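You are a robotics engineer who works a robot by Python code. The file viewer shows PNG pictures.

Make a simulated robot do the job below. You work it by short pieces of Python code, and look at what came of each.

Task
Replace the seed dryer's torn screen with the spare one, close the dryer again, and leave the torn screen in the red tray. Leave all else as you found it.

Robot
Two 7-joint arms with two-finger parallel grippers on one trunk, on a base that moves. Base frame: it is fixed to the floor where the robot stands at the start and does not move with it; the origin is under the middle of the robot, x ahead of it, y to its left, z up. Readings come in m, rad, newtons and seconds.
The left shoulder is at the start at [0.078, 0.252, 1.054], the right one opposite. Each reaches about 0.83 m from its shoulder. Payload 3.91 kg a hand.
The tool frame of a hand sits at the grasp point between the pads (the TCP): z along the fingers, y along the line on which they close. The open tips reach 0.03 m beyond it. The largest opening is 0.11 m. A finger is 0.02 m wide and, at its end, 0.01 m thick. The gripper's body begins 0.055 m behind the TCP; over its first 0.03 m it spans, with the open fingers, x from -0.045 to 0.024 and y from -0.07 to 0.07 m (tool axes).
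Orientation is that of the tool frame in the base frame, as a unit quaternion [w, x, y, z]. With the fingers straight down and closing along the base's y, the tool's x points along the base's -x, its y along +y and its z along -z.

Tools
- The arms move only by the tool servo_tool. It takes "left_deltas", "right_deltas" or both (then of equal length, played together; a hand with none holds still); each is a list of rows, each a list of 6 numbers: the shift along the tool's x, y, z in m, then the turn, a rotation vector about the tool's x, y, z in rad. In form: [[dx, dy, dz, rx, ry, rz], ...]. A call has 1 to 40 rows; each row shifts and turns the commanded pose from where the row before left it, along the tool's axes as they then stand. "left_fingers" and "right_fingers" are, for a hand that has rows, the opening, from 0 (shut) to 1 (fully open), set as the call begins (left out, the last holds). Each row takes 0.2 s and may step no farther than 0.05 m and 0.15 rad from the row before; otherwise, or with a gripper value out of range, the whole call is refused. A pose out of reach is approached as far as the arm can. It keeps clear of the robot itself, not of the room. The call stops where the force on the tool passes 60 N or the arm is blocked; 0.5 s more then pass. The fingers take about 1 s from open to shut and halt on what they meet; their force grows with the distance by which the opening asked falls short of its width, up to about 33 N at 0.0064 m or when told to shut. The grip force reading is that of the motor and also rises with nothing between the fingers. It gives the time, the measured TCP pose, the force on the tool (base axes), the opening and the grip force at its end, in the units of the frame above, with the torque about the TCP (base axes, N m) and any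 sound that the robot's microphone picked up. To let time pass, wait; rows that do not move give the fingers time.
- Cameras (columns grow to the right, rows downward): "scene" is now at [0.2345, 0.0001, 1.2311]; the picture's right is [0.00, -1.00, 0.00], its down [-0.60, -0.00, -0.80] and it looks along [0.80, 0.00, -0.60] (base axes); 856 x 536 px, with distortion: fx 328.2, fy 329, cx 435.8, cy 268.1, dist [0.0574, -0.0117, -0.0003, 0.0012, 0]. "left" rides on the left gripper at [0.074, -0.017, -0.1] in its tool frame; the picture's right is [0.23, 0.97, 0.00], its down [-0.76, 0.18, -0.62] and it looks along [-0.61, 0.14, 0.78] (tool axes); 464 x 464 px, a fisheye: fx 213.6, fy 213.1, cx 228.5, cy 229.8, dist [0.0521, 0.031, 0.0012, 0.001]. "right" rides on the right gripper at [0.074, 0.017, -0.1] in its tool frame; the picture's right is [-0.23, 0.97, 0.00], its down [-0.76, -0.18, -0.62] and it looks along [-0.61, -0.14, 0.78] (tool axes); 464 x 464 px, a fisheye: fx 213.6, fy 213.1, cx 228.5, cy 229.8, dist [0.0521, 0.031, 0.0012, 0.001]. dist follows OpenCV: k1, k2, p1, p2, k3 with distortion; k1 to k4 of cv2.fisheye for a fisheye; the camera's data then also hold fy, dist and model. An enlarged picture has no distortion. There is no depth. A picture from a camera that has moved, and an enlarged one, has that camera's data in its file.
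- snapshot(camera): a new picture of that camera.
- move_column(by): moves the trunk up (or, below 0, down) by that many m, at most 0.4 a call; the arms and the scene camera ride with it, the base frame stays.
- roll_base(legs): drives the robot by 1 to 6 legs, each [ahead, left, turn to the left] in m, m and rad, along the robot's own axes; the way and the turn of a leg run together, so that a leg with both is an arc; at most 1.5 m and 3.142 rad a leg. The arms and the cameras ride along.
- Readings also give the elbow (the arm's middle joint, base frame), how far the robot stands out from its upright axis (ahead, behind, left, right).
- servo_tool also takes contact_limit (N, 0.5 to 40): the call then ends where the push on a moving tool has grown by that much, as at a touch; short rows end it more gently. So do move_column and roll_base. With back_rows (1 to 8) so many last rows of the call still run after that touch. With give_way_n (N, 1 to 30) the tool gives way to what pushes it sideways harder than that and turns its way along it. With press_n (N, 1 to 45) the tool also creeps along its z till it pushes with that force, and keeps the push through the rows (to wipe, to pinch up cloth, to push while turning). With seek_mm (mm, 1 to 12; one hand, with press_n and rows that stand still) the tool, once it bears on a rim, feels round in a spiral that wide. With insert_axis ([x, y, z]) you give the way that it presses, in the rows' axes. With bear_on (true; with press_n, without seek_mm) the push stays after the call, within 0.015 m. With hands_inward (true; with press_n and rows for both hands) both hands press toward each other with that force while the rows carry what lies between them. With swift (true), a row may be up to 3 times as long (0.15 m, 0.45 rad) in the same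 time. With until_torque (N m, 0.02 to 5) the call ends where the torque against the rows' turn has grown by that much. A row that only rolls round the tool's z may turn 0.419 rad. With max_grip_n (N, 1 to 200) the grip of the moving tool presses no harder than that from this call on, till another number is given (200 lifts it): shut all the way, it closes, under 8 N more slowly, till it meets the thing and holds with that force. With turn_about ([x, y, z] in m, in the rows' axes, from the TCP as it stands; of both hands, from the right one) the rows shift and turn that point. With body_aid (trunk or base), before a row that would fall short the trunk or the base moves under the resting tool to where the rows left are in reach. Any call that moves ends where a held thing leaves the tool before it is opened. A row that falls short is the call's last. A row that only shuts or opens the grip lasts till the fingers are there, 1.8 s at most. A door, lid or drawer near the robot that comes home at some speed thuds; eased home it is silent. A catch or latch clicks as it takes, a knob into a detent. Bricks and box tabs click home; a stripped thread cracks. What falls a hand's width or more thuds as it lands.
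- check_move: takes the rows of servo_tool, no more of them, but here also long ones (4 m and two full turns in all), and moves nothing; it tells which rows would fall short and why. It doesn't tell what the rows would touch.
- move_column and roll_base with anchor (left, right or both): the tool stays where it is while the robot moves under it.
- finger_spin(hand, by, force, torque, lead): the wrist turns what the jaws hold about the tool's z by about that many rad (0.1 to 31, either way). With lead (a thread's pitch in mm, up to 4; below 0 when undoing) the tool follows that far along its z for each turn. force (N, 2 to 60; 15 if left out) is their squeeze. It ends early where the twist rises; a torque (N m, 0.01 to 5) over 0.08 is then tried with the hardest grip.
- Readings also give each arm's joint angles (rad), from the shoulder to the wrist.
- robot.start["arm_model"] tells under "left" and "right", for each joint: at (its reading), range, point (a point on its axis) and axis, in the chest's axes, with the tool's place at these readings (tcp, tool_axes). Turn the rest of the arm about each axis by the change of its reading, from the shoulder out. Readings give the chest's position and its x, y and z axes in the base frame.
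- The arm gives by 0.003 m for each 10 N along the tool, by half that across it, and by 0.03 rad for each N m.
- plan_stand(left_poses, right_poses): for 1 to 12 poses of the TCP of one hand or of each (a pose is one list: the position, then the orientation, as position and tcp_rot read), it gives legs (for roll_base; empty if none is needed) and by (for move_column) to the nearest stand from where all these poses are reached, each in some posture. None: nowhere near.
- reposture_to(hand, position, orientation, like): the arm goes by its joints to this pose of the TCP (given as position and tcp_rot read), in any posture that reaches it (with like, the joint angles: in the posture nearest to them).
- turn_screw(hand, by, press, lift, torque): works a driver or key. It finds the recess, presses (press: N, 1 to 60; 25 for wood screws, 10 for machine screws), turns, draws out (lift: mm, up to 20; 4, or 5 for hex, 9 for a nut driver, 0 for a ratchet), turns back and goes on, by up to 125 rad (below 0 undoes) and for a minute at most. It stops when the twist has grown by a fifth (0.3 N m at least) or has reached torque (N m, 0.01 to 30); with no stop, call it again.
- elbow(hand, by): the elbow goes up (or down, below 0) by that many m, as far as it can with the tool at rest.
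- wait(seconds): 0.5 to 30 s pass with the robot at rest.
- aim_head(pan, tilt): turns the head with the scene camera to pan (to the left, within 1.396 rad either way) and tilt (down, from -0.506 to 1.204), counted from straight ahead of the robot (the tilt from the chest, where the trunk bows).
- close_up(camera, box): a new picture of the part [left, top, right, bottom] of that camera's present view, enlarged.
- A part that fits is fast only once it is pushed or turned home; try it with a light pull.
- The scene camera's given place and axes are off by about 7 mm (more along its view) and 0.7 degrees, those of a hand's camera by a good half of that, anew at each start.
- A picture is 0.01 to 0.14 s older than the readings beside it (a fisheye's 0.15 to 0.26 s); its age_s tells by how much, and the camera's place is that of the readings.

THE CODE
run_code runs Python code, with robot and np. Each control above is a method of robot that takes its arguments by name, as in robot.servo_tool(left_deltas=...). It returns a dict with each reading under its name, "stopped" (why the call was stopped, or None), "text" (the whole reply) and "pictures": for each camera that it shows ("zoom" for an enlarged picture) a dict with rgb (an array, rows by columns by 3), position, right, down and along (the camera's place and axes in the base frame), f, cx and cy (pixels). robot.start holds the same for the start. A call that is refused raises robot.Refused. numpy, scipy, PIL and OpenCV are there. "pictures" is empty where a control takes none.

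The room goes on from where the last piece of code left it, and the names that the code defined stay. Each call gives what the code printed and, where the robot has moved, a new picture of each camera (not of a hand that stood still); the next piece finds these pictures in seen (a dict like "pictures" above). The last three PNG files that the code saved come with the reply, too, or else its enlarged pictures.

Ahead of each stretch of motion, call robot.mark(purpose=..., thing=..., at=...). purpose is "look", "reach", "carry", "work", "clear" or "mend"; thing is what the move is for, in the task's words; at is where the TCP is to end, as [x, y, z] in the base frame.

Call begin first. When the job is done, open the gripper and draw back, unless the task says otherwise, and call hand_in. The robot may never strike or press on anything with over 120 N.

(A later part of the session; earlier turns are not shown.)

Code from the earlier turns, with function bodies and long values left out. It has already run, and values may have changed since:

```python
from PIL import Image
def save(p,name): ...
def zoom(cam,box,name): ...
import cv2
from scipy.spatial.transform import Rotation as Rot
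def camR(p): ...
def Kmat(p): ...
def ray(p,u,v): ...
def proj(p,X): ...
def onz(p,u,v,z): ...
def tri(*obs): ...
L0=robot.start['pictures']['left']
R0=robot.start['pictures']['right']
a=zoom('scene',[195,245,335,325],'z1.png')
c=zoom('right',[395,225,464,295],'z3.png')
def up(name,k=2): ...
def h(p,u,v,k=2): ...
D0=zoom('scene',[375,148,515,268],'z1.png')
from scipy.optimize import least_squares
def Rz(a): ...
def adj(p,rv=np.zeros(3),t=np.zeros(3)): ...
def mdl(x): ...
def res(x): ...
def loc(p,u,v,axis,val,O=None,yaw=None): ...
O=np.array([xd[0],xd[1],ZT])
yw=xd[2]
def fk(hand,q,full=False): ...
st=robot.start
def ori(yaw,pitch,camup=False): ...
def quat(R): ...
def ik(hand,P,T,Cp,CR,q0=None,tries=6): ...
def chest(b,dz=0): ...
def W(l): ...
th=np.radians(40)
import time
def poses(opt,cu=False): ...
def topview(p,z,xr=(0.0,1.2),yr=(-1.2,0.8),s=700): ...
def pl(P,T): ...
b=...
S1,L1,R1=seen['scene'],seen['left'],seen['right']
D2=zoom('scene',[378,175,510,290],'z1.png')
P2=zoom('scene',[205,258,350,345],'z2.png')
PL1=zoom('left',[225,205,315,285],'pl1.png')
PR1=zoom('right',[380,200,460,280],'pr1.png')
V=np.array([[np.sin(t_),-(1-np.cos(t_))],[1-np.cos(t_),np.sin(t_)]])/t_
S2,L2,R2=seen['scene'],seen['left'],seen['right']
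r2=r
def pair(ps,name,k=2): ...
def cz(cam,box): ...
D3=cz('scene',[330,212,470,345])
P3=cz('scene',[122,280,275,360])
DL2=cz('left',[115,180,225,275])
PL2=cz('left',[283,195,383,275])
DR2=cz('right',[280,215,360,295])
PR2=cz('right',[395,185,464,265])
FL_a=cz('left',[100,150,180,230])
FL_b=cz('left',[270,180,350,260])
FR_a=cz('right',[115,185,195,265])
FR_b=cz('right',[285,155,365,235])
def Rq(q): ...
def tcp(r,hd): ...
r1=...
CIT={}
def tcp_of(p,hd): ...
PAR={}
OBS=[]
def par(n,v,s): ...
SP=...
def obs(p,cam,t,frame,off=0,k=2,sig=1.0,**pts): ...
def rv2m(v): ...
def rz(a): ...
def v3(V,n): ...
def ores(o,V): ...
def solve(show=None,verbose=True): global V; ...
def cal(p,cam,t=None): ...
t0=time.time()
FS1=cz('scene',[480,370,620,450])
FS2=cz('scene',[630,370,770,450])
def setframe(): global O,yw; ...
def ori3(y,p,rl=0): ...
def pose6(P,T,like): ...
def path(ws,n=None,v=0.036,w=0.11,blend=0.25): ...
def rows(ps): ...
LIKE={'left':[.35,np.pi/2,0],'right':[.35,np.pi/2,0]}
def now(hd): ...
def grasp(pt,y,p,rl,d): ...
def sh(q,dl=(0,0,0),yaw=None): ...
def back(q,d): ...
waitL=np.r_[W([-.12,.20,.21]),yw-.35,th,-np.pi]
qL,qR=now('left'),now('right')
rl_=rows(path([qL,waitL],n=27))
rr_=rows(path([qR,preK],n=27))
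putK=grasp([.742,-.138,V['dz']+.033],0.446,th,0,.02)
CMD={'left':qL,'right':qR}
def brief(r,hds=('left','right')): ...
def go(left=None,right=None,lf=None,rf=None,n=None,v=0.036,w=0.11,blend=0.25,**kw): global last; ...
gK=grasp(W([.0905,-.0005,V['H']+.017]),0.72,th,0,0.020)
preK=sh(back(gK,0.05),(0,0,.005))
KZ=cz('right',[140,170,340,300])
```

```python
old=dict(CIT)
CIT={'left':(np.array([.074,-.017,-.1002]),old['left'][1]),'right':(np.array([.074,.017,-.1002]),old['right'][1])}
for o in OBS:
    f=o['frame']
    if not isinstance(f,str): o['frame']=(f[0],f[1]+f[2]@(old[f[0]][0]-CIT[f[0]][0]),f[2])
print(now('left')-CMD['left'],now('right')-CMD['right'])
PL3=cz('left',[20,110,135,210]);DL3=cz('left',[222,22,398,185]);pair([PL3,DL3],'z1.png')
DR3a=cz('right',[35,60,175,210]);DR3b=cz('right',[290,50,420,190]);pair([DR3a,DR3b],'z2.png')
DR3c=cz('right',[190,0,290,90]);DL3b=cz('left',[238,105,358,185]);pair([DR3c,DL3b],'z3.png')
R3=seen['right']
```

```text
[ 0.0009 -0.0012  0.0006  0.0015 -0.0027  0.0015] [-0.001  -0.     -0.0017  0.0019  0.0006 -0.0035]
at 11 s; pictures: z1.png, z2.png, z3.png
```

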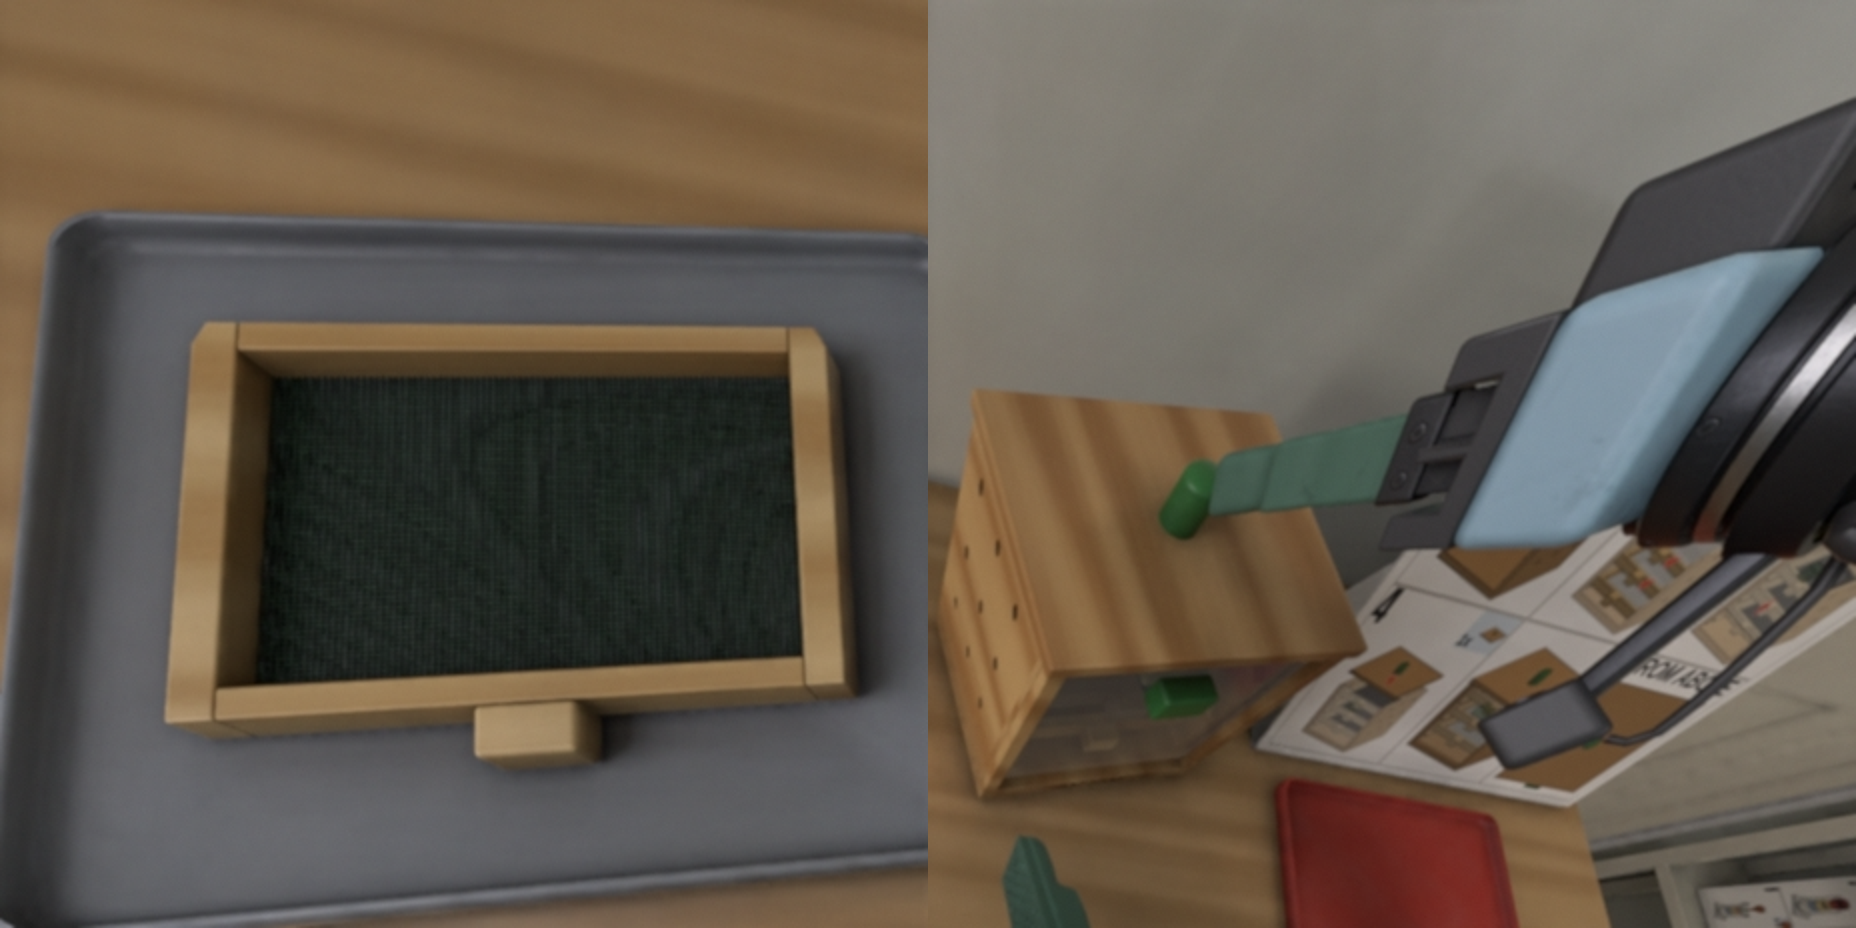

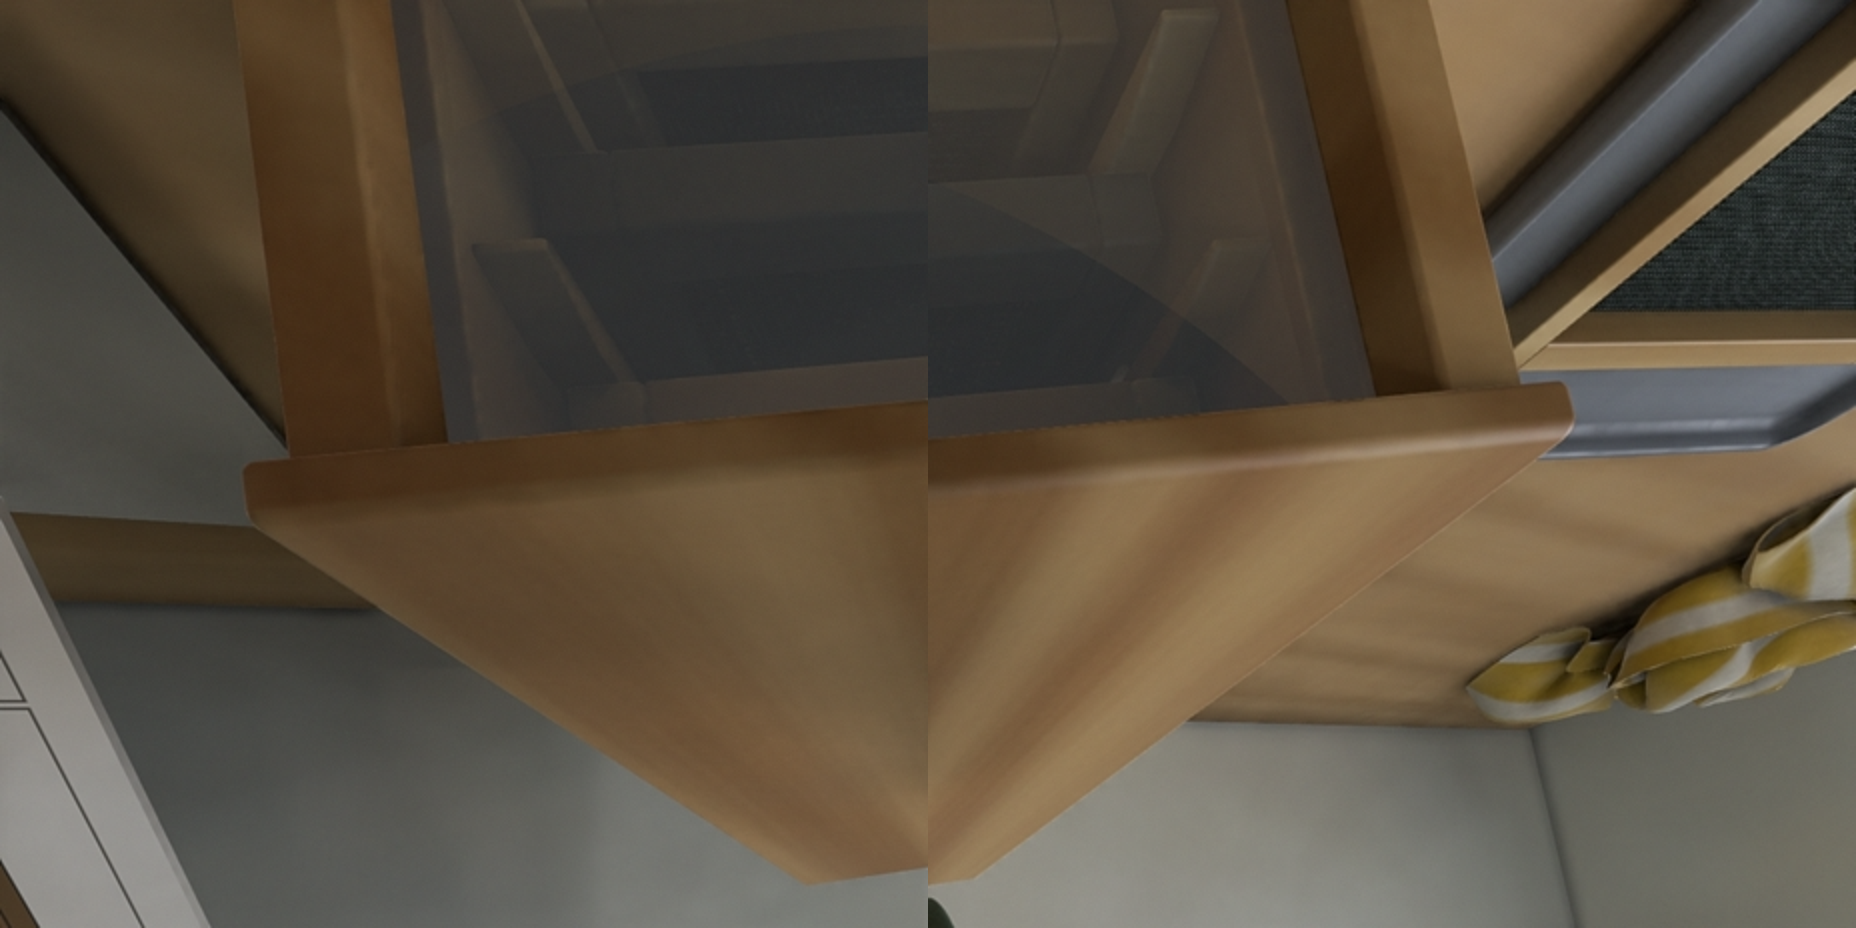

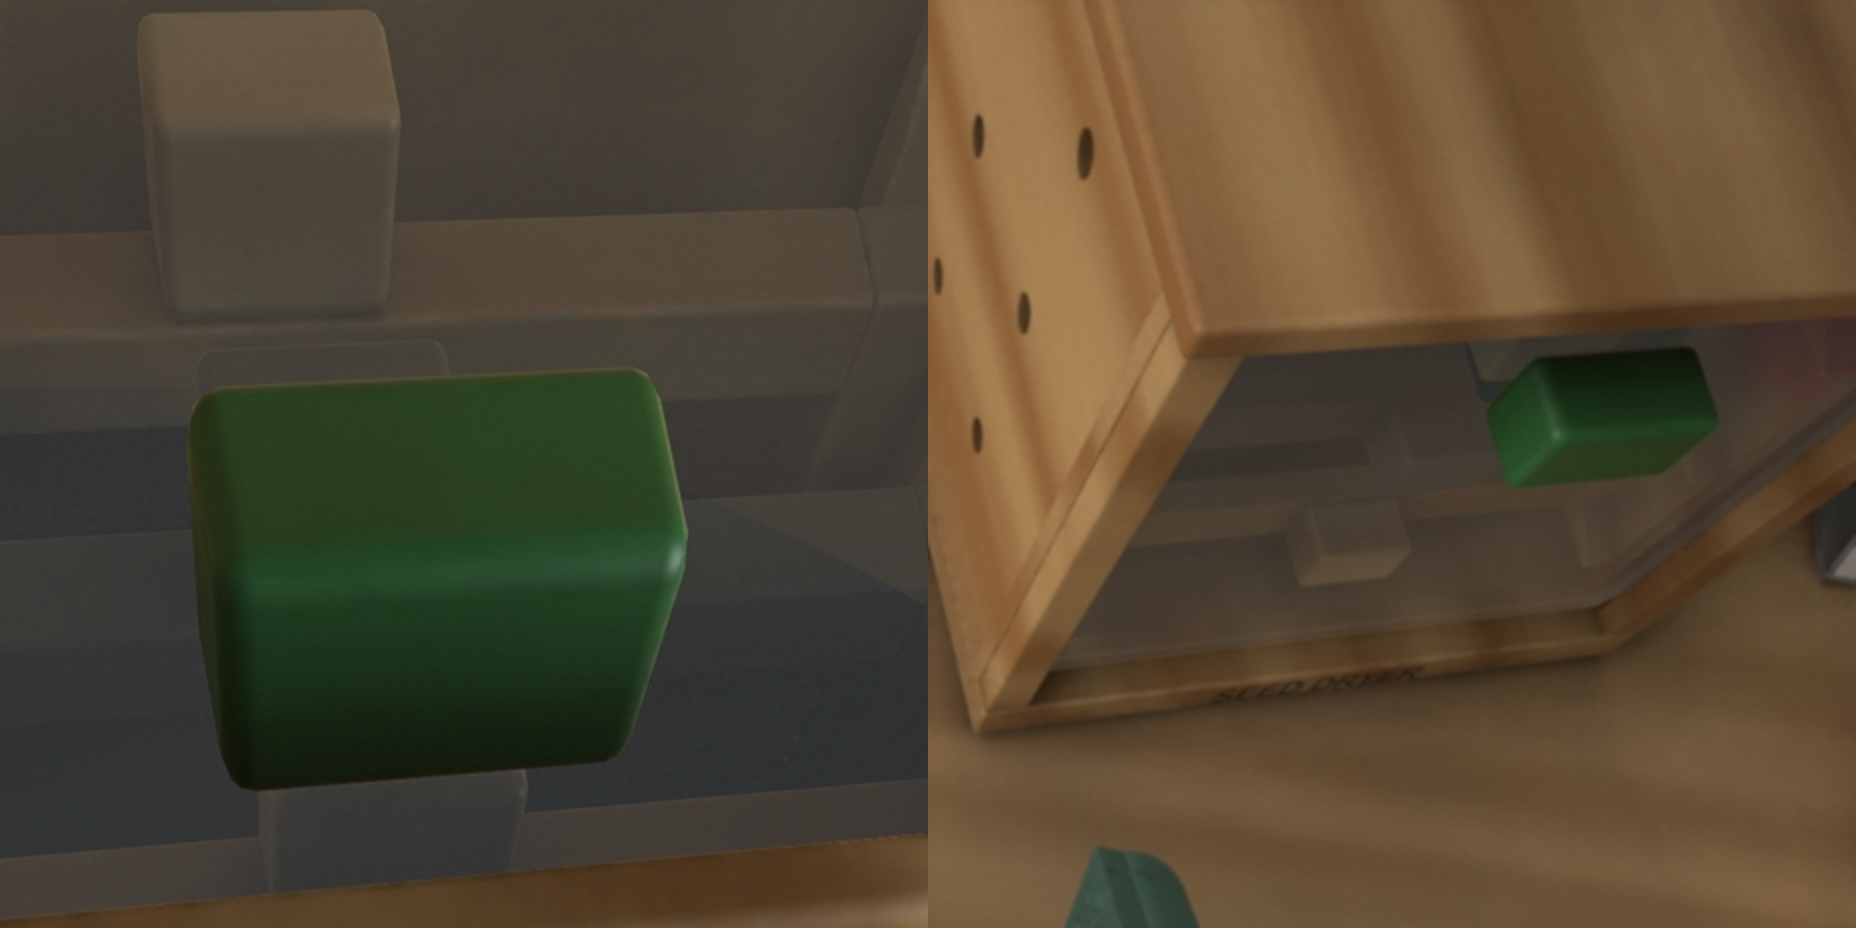

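```python
par('tl',.007,1)
SP.update(lFRb='-ov,-W/2-ov,H-tl',lFLb='-ov,W/2+ov,H-tl',f1Lb='ftx,t1y+Ws/2-bw,f1z-Hs',f2Lb='ftx,t2y+Ws/2-bw,f2z-Hs',f2Rb='ftx,t2y-Ws/2+bw,f2z-Hs',f1Rb='ftx,t1y-Ws/2+bw,f1z-Hs')
obs(PL3,'left',3,'s',sFLt=(215,718),cFLt=(165,721),sFRt=(804,685),cFRt=(845,683),sBLt=(238,323),iBL=(237,347),sBRt=(787,328),iBR=(788,351),iFL=(217,689),iFR=(802,657),sFLb=(254,736))
obs(DL3,'left',3,'d',928,sig=1.3,lBL=(975,389),lBR=(1273,414),lFR=(1367,651),lFL=(1051,668),bFL=(980,798))
obs(DL3b,'left',3,'d',928,sig=1.5,lFL=(1197,331),bFL=(977,733),tFL=(988,708),pL=(1028,704),pR=(1606,633),bFR=(1606,653))
obs(DR3a,'right',3,'d',sig=2.5,lFR=(247,525),lFRb=(240,462),lBR=(806,886))
obs(DR3b,'right',3,'d',928,sig=2.5,lFL=(1578,429),lFLb=(1565,380),lBL=(975,879),f2Lb=(1092,174),f2L=(1103,248),f1L=(1059,43))
obs(DR3c,'right',3,'d',sig=3,f1Lb=(857,208),f1L=(876,296))
obs(DR3c,'right',3,'d',sig=7,hBR=(182,387),hBL=(652,364),hTL=(695,555),hKL=(618,763),hKR=(230,795))
obs(KZ,'right',3,'d',sig=1.5,lBR=(38,309),lBL=(718,208))
solve();setframe()
kc=cal(KZ,'right',3)
for kx in (V['kx'],V['Dp']/2): print(kx,loc(*h(kc,361,165),0,kx,O,yw),loc(*h(kc,486,145),0,kx,O,yw),loc(*h(kc,423.5,155),0,kx,O,yw),loc(*h(kc,440,262),0,kx,O,yw))
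```

```text
cost 87.41011080369739 532
scene_t0 0.0007±0.0006; scene_r0 0.0081±0.0014; scene_t1 0.0003±0.0008; scene_r1 -0.0036±0.0014; scene_t2 -0.0105±0.0007; scene_r2 -0.0036±0.0012; left_t0 0.0002±0.0003; left_r0 -0.0001±0.0017; left_t1 0.0020±0.0006; left_r1 0.0025±0.0013; left_t2 -0.0027±0.0006; left_r2 0.0106±0.0012; right_t0 -0.0029±0.0002; right_r0 0.0090±0.0017; right_t1 -0.0011±0.0005; right_r1 -0.0146±0.0012; right_t2 -0.0058±0.0006; right_r2 0.0030±0.0010; dx 0.8548±0.0006; dy -0.0496±0.0004; dz 0.8212±0.0009; dyaw 0.4693±0.0015; W 0.2087±0.0004; Dp 0.1786±0.0007; H 0.1550±0.0004; tb 0.0120±0.0004; ov 0.0028±0.0002; Wi 0.1860±0.0006; sx 0.6858±0.0006; sy 0.3187±0.0008; sz 0.8240±0.0010; syaw 0.4027±0.0012; Ws 0.1824±0.0004; Ds 0.1332±0.0003; Hs 0.0126±0.0002; bw 0.0118±0.0001; fb 0.0094±0.0002; fw 0.0097±0.0001; gw 0.0557±0.0002; fz 0.0296±0.0006; fx -0.0000±0.0004; b0x -0.0002±0.0008; b0y 0.0001±0.0010; b0a -0.0003±0.0013; kx 0.0918±0.0011; ky -0.0011±0.0006; kh 0.0215±0.0008; hx -0.0099±0.0006; hy -0.0003±0.0003; hz 0.1287±0.0006; hw 0.0390±0.0004; hh 0.0165±0.0005; px 0.0080±0.0007; tx 0.0170±1.0000; t1y -0.0002±0.0004; t1z 0.0400±1.0000; t2y -0.0001±0.0005; t2z 0.0800±1.0000; ftx 0.0348±0.0006; f1z 0.0414±0.0007; f2z 0.0814±0.0007; td 0.0166±0.0003; tt 0.0123±0.0005; tw 0.0270±0.0004; tbz -0.0003±0.0005; tl 0.0070±0.0005
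scene 0 {'sFRt': 2.1}
scene 1 {'mn': 3.8}
scene 2 {'pn': 2.2}
scene 2 {'mn': 2.9}
left 2 {'sFLb': 2.0}
right 2 {'iBL': 2.0}
scene 0 {'tFR': 2.6}
left 2 {'pL': 2.8}
scene 2 {'pn': 5.1}
scene 2 {'mn': 3.7, 'mf': 2.0}
scene 0 {'kt': 2.2}
scene 1 {'hTL': 2.2}
scene 2 {'kb': 2.1, 'kt': 2.8, 'hTR': 2.2}
left 2 {'hTL': 2.6, 'hTR': 3.1}
left 3 {'tFL': 2.7, 'pL': 2.5}
right 3 {'f2Lb': 2.3, 'f2L': 2.9, 'f1L': 2.1}
right 3 {'hBR': 3.0, 'hBL': 3.4, 'hTL': 2.2, 'hKL': 2.5}
right 3 {'lBR': 2.6}
0.09183825467348135 [ 0.0918 -0.0125  0.1582] [0.0918 0.0144 0.1576] [0.0918 0.0009 0.1579] [0.0918 0.0003 0.1808]
0.08928591700568617 [ 0.0893 -0.0127  0.1591] [0.0893 0.0137 0.1586] [0.0893 0.0004 0.1588] [ 0.0893 -0.0001  0.1815]
at 11 s; pictures: none, as the robot has not moved
```

```python
CMD={k:now(k) for k in CMD}
gK=grasp(W([V['Dp']/2,0.0,V['H']+.0175]),0.72,th,0,0.020)
robot.mark(purpose='reach',thing='seed dryer lid',at=gK[:3].tolist())
go(right=[gK],v=0.015)
def grip(hd,f,**kw):
    global last
    last=robot.servo_tool(**{hd+'_deltas':[[0]*6],hd+'_fingers':f},**kw);brief(last,[hd]);m=now(hd);print('   meas',m,'err',m-CMD[hd]);return m
if not last['stopped']:
    mK=grip('right',0.0)
```

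```text
t 13.1 stopped None
  right [0.923, -0.0195, 1.0091] F [-0.2, -0.5, -0.2] T [-0.04, 0.0, -0.01] w 0.0603 g 0.1 q [2.047, -0.026, -1.576, 0.934, -2.15, 0.88, -2.339] el [0.7085, -0.4024, 1.1345]
["right joints allow a turn about the tool's z of: [5.76, -0.698]"]
   right meas [ 0.9222 -0.0198  1.0079  0.7213  0.7026 -0.0029] err [-0.0006 -0.0005  0.0014  0.0013  0.0045 -0.0029]
t 13.8 stopped None
  right [0.923, -0.0195, 1.0089] F [-0.1, -0.6, 0.4] T [-0.01, 0.01, -0.01] w 0.0252 g 33.3 q [2.046, -0.026, -1.576, 0.935, -2.157, 0.88, -2.323] el [0.7058, -0.4034, 1.1301]
["right joints allow a turn about the tool's z of: [5.76, -0.698]"]
   meas [ 0.9221 -0.0195  1.0079  0.7179  0.6993  0.0039] err [-0.0008 -0.0002  0.0014 -0.0021  0.0012  0.0039]
at 14 s; pictures: scene, right
```

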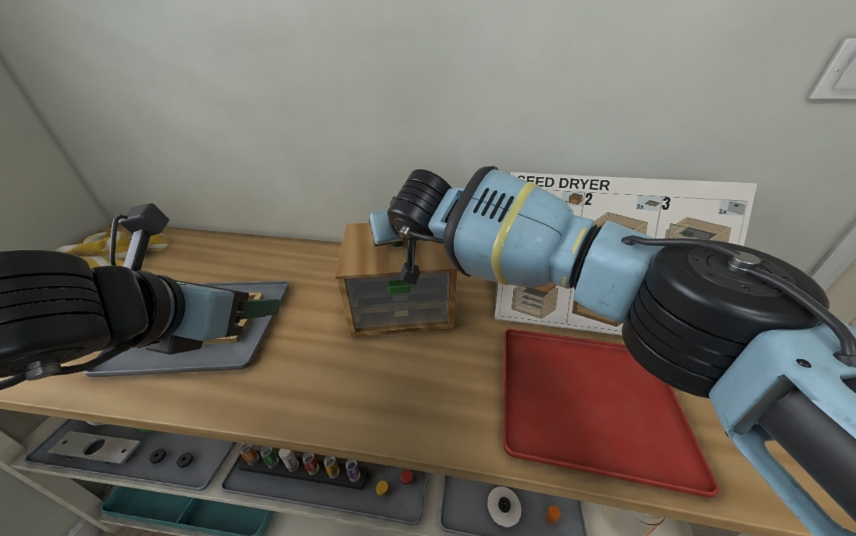

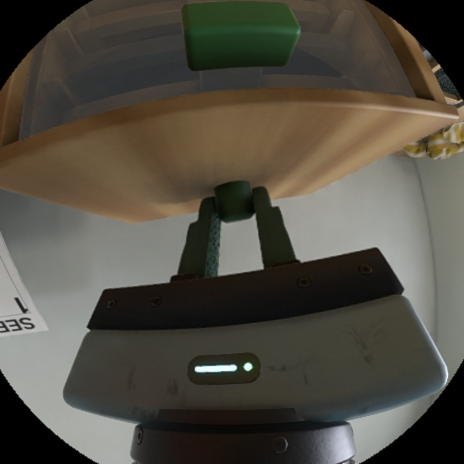

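```python
refK={k:robot.snapshot(camera=k)['pictures'][k] for k in('left','right','scene')}
cK=CMD['right'].copy()
putK=grasp([.742,-.138,V['dz']+.033],0.45,th,0,.02)
robot.mark(purpose='carry',thing='seed dryer lid',at=putK[:3].tolist())
go(right=[sh(cK,(0,0,.04))],v=0.012)
pair([cz('left',[222,10,410,185]),cz('right',[60,0,400,260])],'z1.png');pair([cz('scene',[320,205,480,340])],'z2.png')
```

```text
t 15.5 stopped None
  right [0.9226, -0.0189, 1.0491] F [-0.2, -0.2, -3.4] T [-0.04, 0.0, 0.04] w 0.0252 g 32.8 q [2.107, -0.03, -1.543, 0.925, -2.094, 0.929, -2.374] el [0.7034, -0.4009, 1.155]
["right joints allow a turn about the tool's z of: [5.76, -0.698]"]
   right meas [ 0.9223 -0.0208  1.0482  0.7196  0.6995  0.0077] err [-0.0006 -0.0016  0.0017 -0.0004  0.0013  0.0077]
at 15 s; pictures: scene, right, z1.png, z2.png
```

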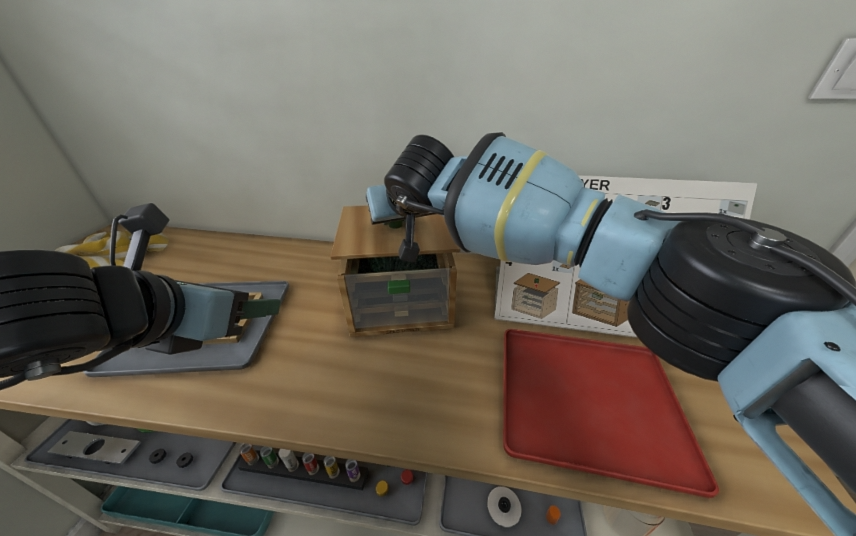

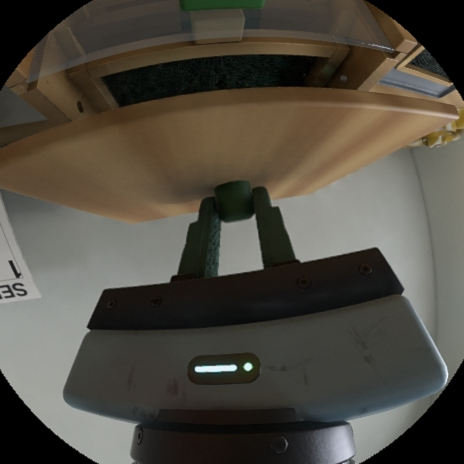

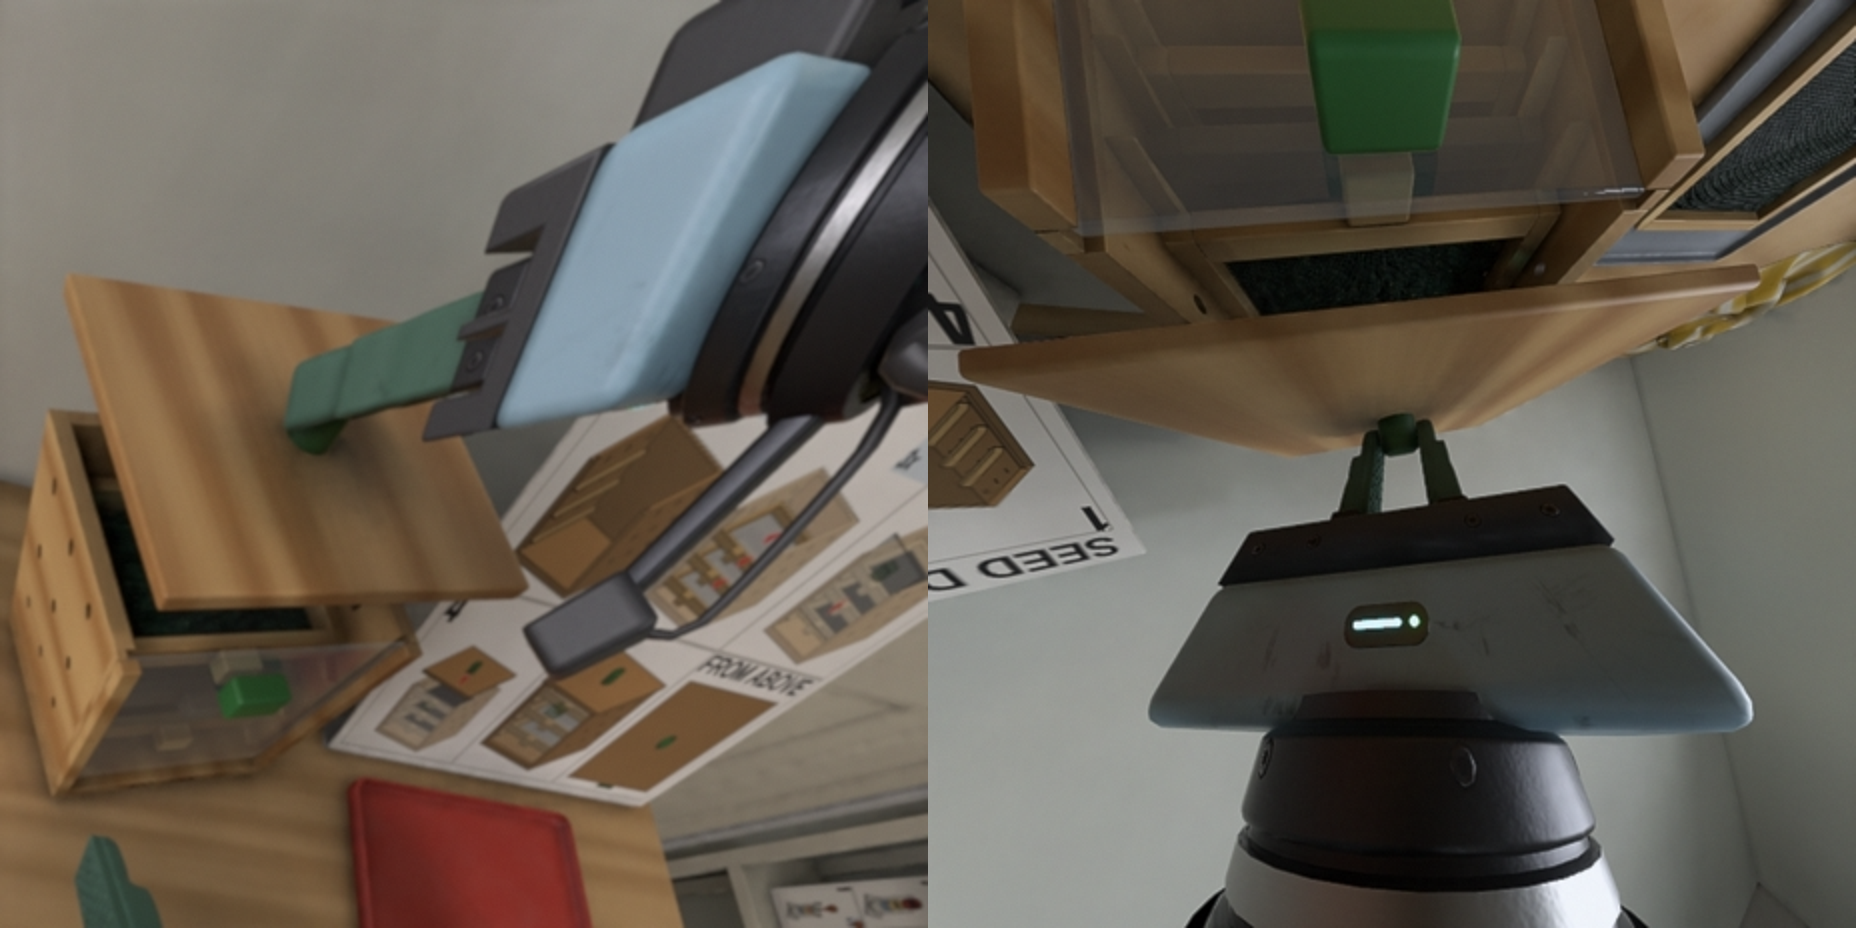

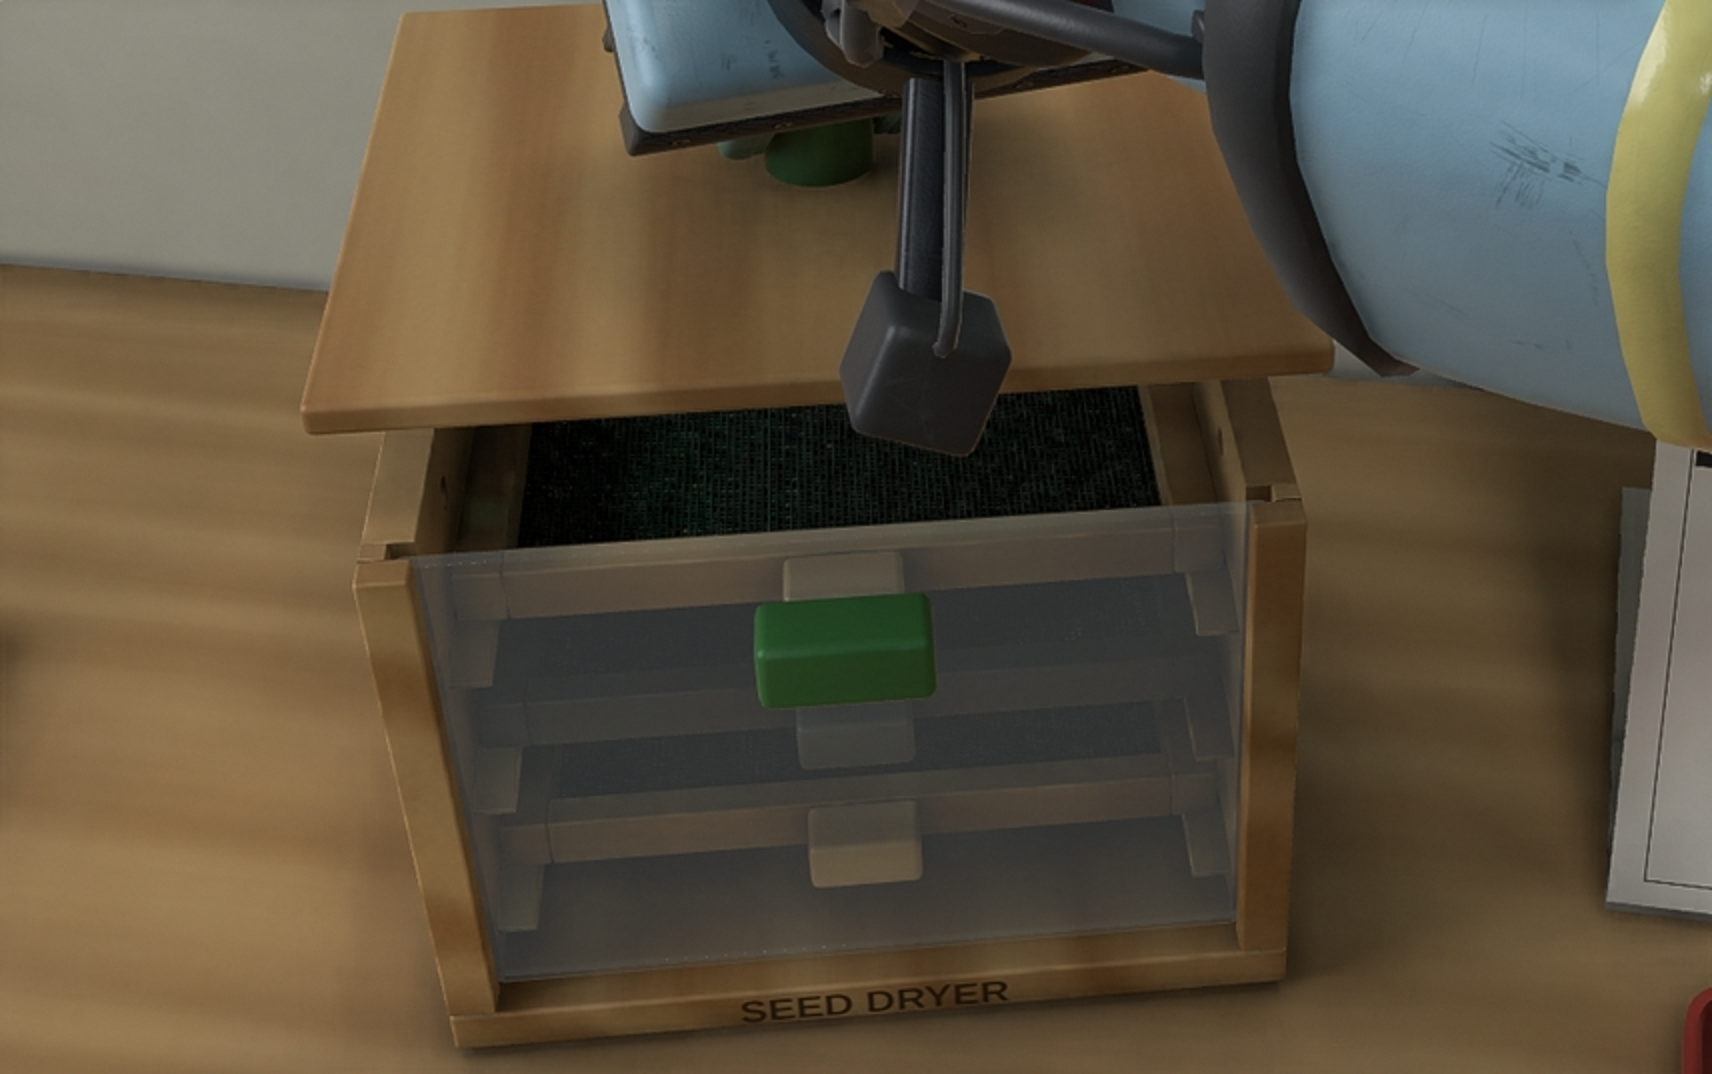

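```python
putK=grasp([.740,-.138,V['dz']+.007+.0175],0.45,th,0,.02)   # height if the lid had nothing under it
a1=putK.copy();a1[2]=CMD['right'][2]
go(right=[a1,sh(putK,(0,0,.022))],blend=0.15)
if not last['stopped']:
    go(right=[sh(putK,(0,0,-.004))],v=0.003,contact_limit=3)
    print('above flat height',CMD['right'][2]-putK[2])
```

```text
t 18.7 stopped None
  right [0.7257, -0.1443, 0.8832] F [0.3, 0.1, -1.9] T [-0.04, 0.07, 0.01] w 0.0252 g 32.7 q [1.92, 0.192, -1.847, 1.929, -2.663, 1.504, -1.318] el [0.7275, -0.4752, 1.0822]
["right joints allow a turn about the tool's z of: [4.538, -2.269]"]
   right meas [ 0.7263 -0.1451  0.8815  0.4472  0.7013  0.0028] err [ 0.0001 -0.0004  0.001  -0.0028  0.0032  0.0028]
t 21.0 stopped stopped in row 9 (right hand): the force on the tool changed by as much as was asked; the commanded pose now lies on the row's line, as far along as the tool got
  right [0.7267, -0.145, 0.867] F [-0.4, -0.3, -1.9] T [0.04, 0.02, 0.0] w 0.0252 g 32.7 q [1.894, 0.187, -1.871, 1.906, -2.697, 1.487, -1.304] el [0.7273, -0.4724, 1.0724]
["right joints allow a turn about the tool's z of: [4.538, -2.269]", "stopped in row 9 (right hand): the force on the tool changed by as much as was asked; the commanded pose now lies on the row's line, as far along as the tool got"]
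   right meas [ 0.726  -0.1465  0.8647  0.4489  0.7002  0.0045] err [-0.0002 -0.0018  0.0101 -0.0011  0.0021  0.0045]
above flat height 0.006130680042826686
at 21 s; pictures: scene, right
```

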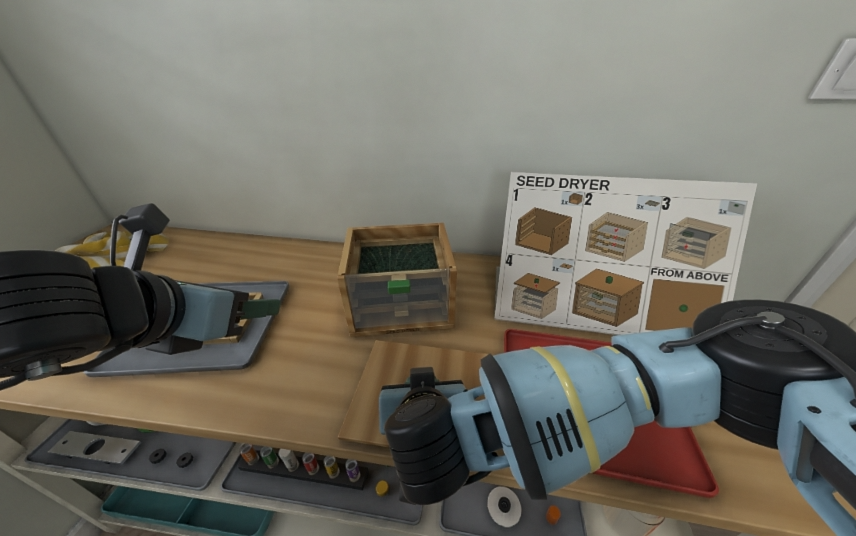

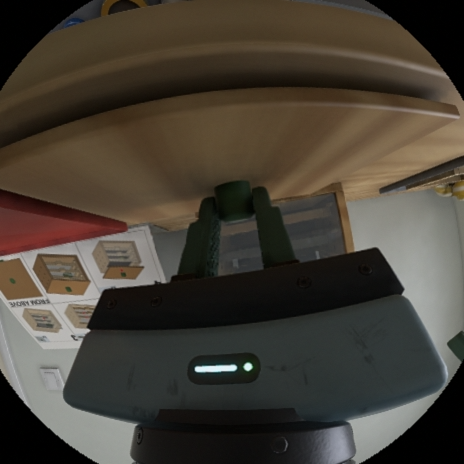

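```python
def nudge(hd,dl,yaw=None,still=2,**kw):
    global last
    q=sh(CMD[hd],dl,yaw);last=robot.servo_tool(**{hd+'_deltas':rows([CMD[hd],q])+[[0]*6]*still},**kw);brief(last,[hd]);m=now(hd);print('   meas',m,'err',m-q);CMD[hd]=q if not last['stopped'] else m
nudge('right',(0,0,-.001))
D4=cz('scene',[328,215,470,340]);pair([D4],'z1.png')
G4a=cz('scene',[325,255,375,290]);G4b=cz('scene',[425,248,475,283]);pair([G4a,G4b],'z2.png',1)
```

```text
t 21.7 stopped None
  right [0.7261, -0.1466, 0.8657] F [0.6, 0.9, 2.6] T [0.05, -0.06, 0.0] w 0.0252 g 33.3 q [1.892, 0.19, -1.874, 1.909, -2.702, 1.489, -1.302] el [0.7235, -0.4752, 1.073]
["right joints allow a turn about the tool's z of: [4.538, -2.269]"]
   meas [ 0.725  -0.1462  0.8652  0.4496  0.6968  0.0043] err [-0.001   0.0003  0.0015  0.0007 -0.0034 -0.0002]
at 22 s; pictures: scene, z1.png, z2.png
```

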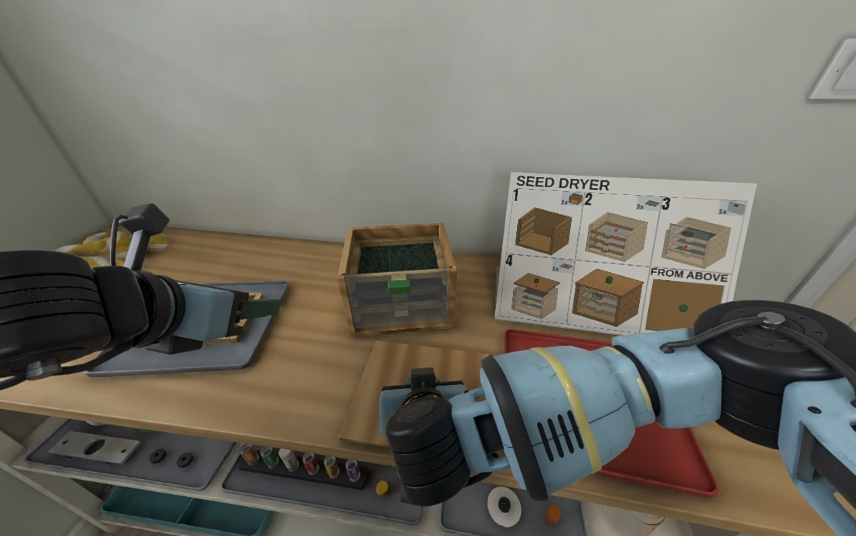

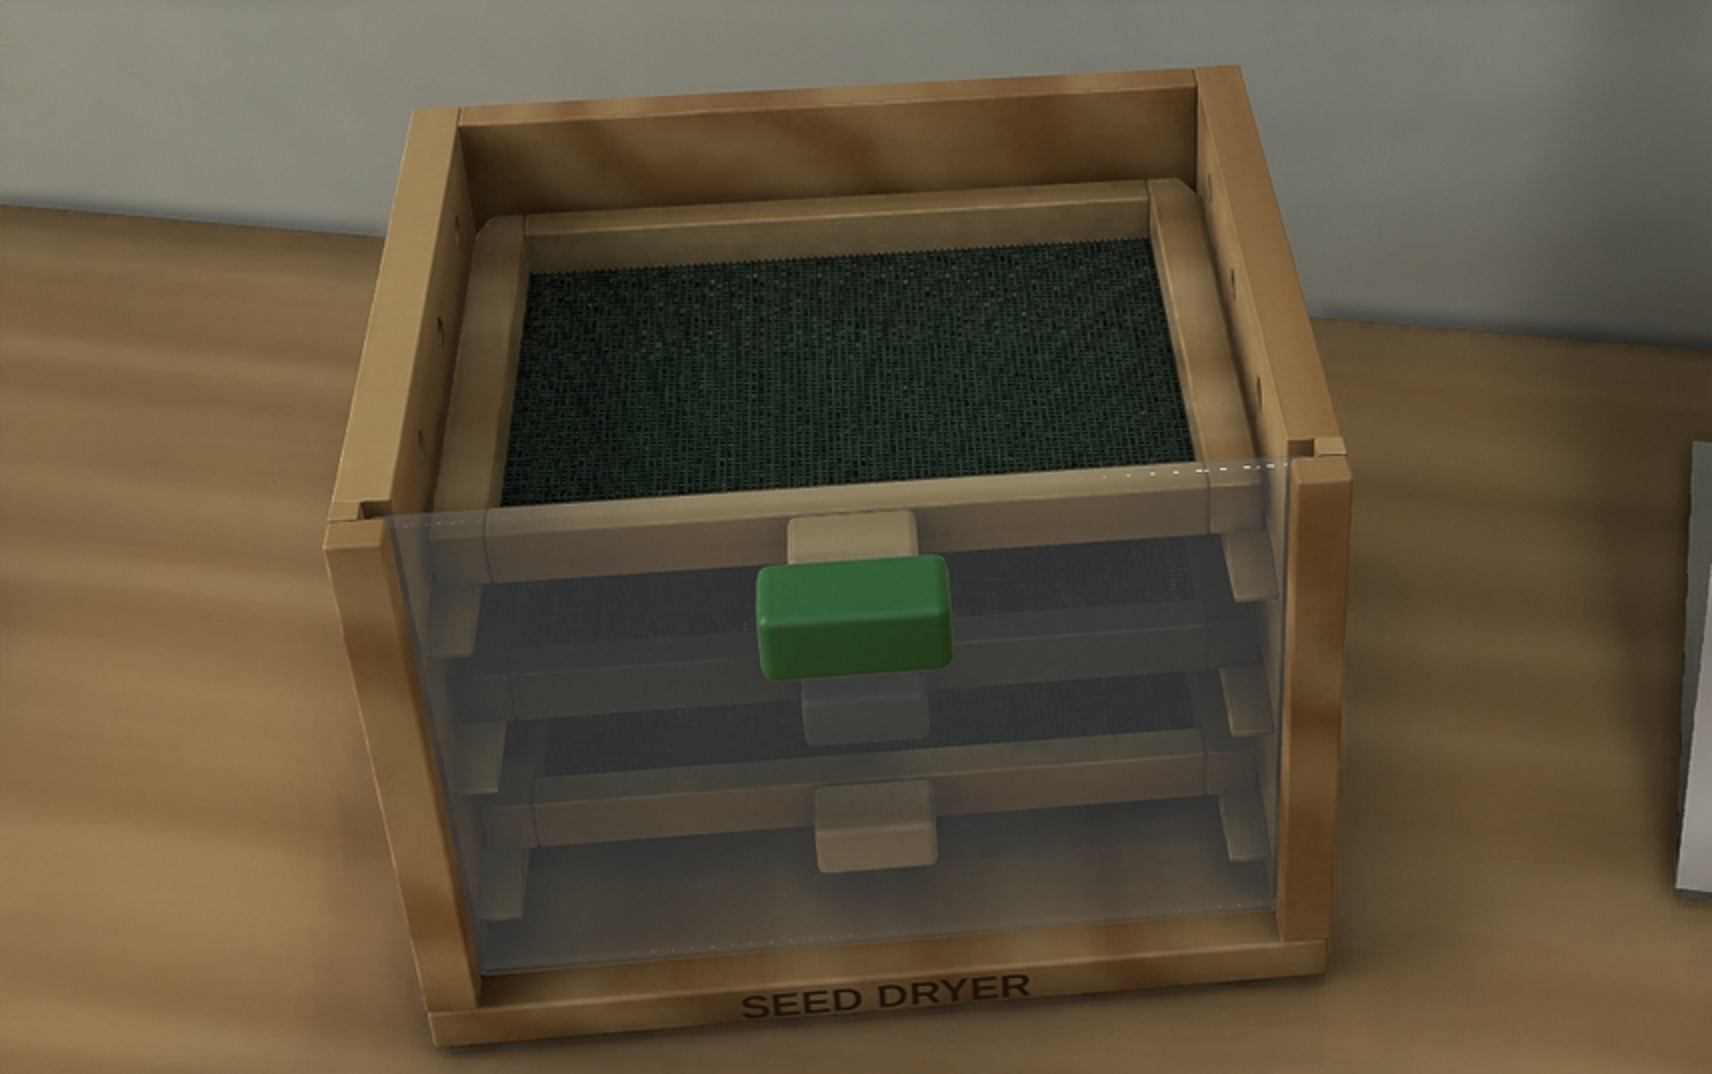

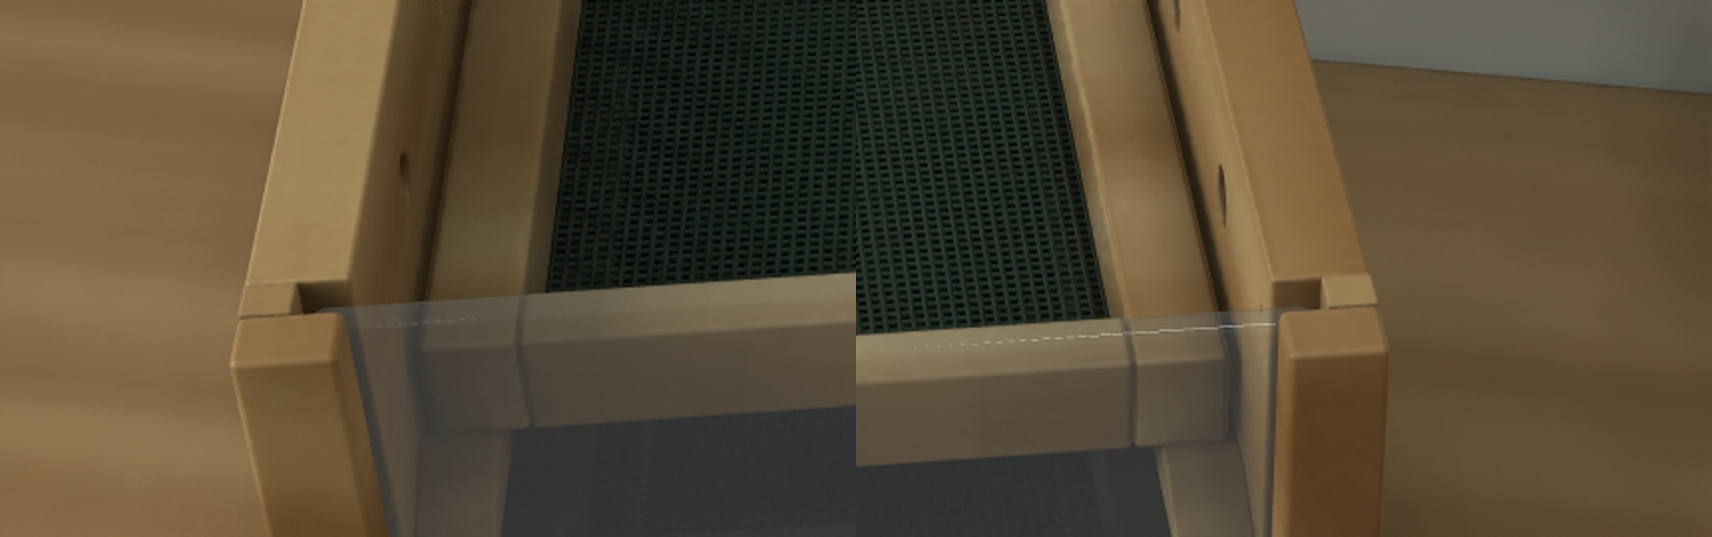

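```python
cLid=CMD['right'].copy();mLid=now('right');refLid=robot.snapshot(camera='right')['pictures']['right']
for n,v in (('gx0',.0075),('gx1',.014),('gy',.099),('bt',.008),('f3z',.121),('t3y',0)): par(n,v,1)
SP.update(wBL='Dp,W/2,H-tl',wBR='Dp,-W/2,H-tl',wsBL='Dp,Wi/2,H-tl',wsBR='Dp,-Wi/2,H-tl',wiBL='Dp-bt,Wi/2,H-tl',wiBR='Dp-bt,-Wi/2,H-tl',wFL='0,W/2,H-tl',wFR='0,-W/2,H-tl',
 giL='gx1,Wi/2,H-tl',giR='gx1,-Wi/2,H-tl',gbL='gx1,gy,H-tl',gbR='gx1,-gy,H-tl',gfR='gx0,-gy,H-tl',gfL='gx0,gy,H-tl',goL='gx0,W/2,H-tl',goR='gx0,-W/2,H-tl',
 f3L='ftx,t3y+Ws/2-bw,f3z',f3R='ftx,t3y-Ws/2+bw,f3z',f3BL='ftx+Ds,t3y+Ws/2-bw,f3z',f3BR='ftx+Ds,t3y-Ws/2+bw,f3z')
obs(D4,'scene',4,'d',sig=1.2,wBL=(414,108),wBR=(1241,65),wsBL=(461,107),wsBR=(1196,68),wiBL=(458,125),wiBR=(1198,87),wFL=(322,548),wFR=(1353,481),bFL=(435,1047),bFR=(1325,971),tFL=(427,1014),tFR=(1329,938),f3L=(484,537),f3R=(1211,486),f3BL=(525,214),f3BR=(1147,179))
obs(G4a,'scene',4,'d',k=1,sig=2.5,giL=(349,279),gbL=(296,282),goL=(238,318))
obs(G4b,'scene',4,'d',856,k=1,sig=2.5,giR=(1271,279),gbR=(1320,277),gfR=(1326,307),goR=(1379,305))
thP=np.radians(30)
gP=grasp(W([.002,0,.119]),yw,thP,0,.03)
preP=back(gP,.04)
robot.mark(purpose='clear',thing='seed dryer lid',at=back(cLid,.04)[:3].tolist())
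grip('right',0.6)
robot.mark(purpose='reach',thing='seed dryer front pane',at=gP[:3].tolist())
go(right=[sh(cLid,(-.012,0,.05)),preP],v=0.028)
HR=cz('right',[170,110,300,230]);pair([HR,cz('right',[90,20,380,260])],'z1.png')
HRa=cz('right',[85,40,215,250]);HRb=cz('right',[250,20,385,230]);pair([HRa,HRb],'z2.png')
```

```text
t 22.9 stopped None
  right [0.7262, -0.1467, 0.8659] F [-0.3, -0.5, 0.4] T [0.0, 0.02, -0.01] w 0.0662 g 0.2 q [1.894, 0.19, -1.873, 1.909, -2.7, 1.489, -1.302] el [0.7235, -0.4752, 1.073]
["right joints allow a turn about the tool's z of: [4.538, -2.269]"]
   meas [ 0.7251 -0.1462  0.8653  0.4495  0.6977  0.0046] err [-0.0009  0.0003  0.0016  0.0006 -0.0025  0.0001]
t 25.2 stopped None
  right [0.8023, -0.074, 0.9753] F [0.4, 0.0, -0.2] T [-0.02, 0.0, 0.0] w 0.0662 g 0.0 q [2.054, 0.099, -1.766, 1.642, -2.646, 1.351, -1.477] el [0.7205, -0.4437, 1.1302]
["right joints allow a turn about the tool's z of: [4.712, -1.92]"]
   right meas [ 0.8014 -0.0741  0.9746  0.4672  0.5255 -0.0027] err [-0.0011  0.0019 -0.0006 -0.0021  0.0019 -0.0027]
at 25 s; pictures: scene, right, z1.png, z2.png
```

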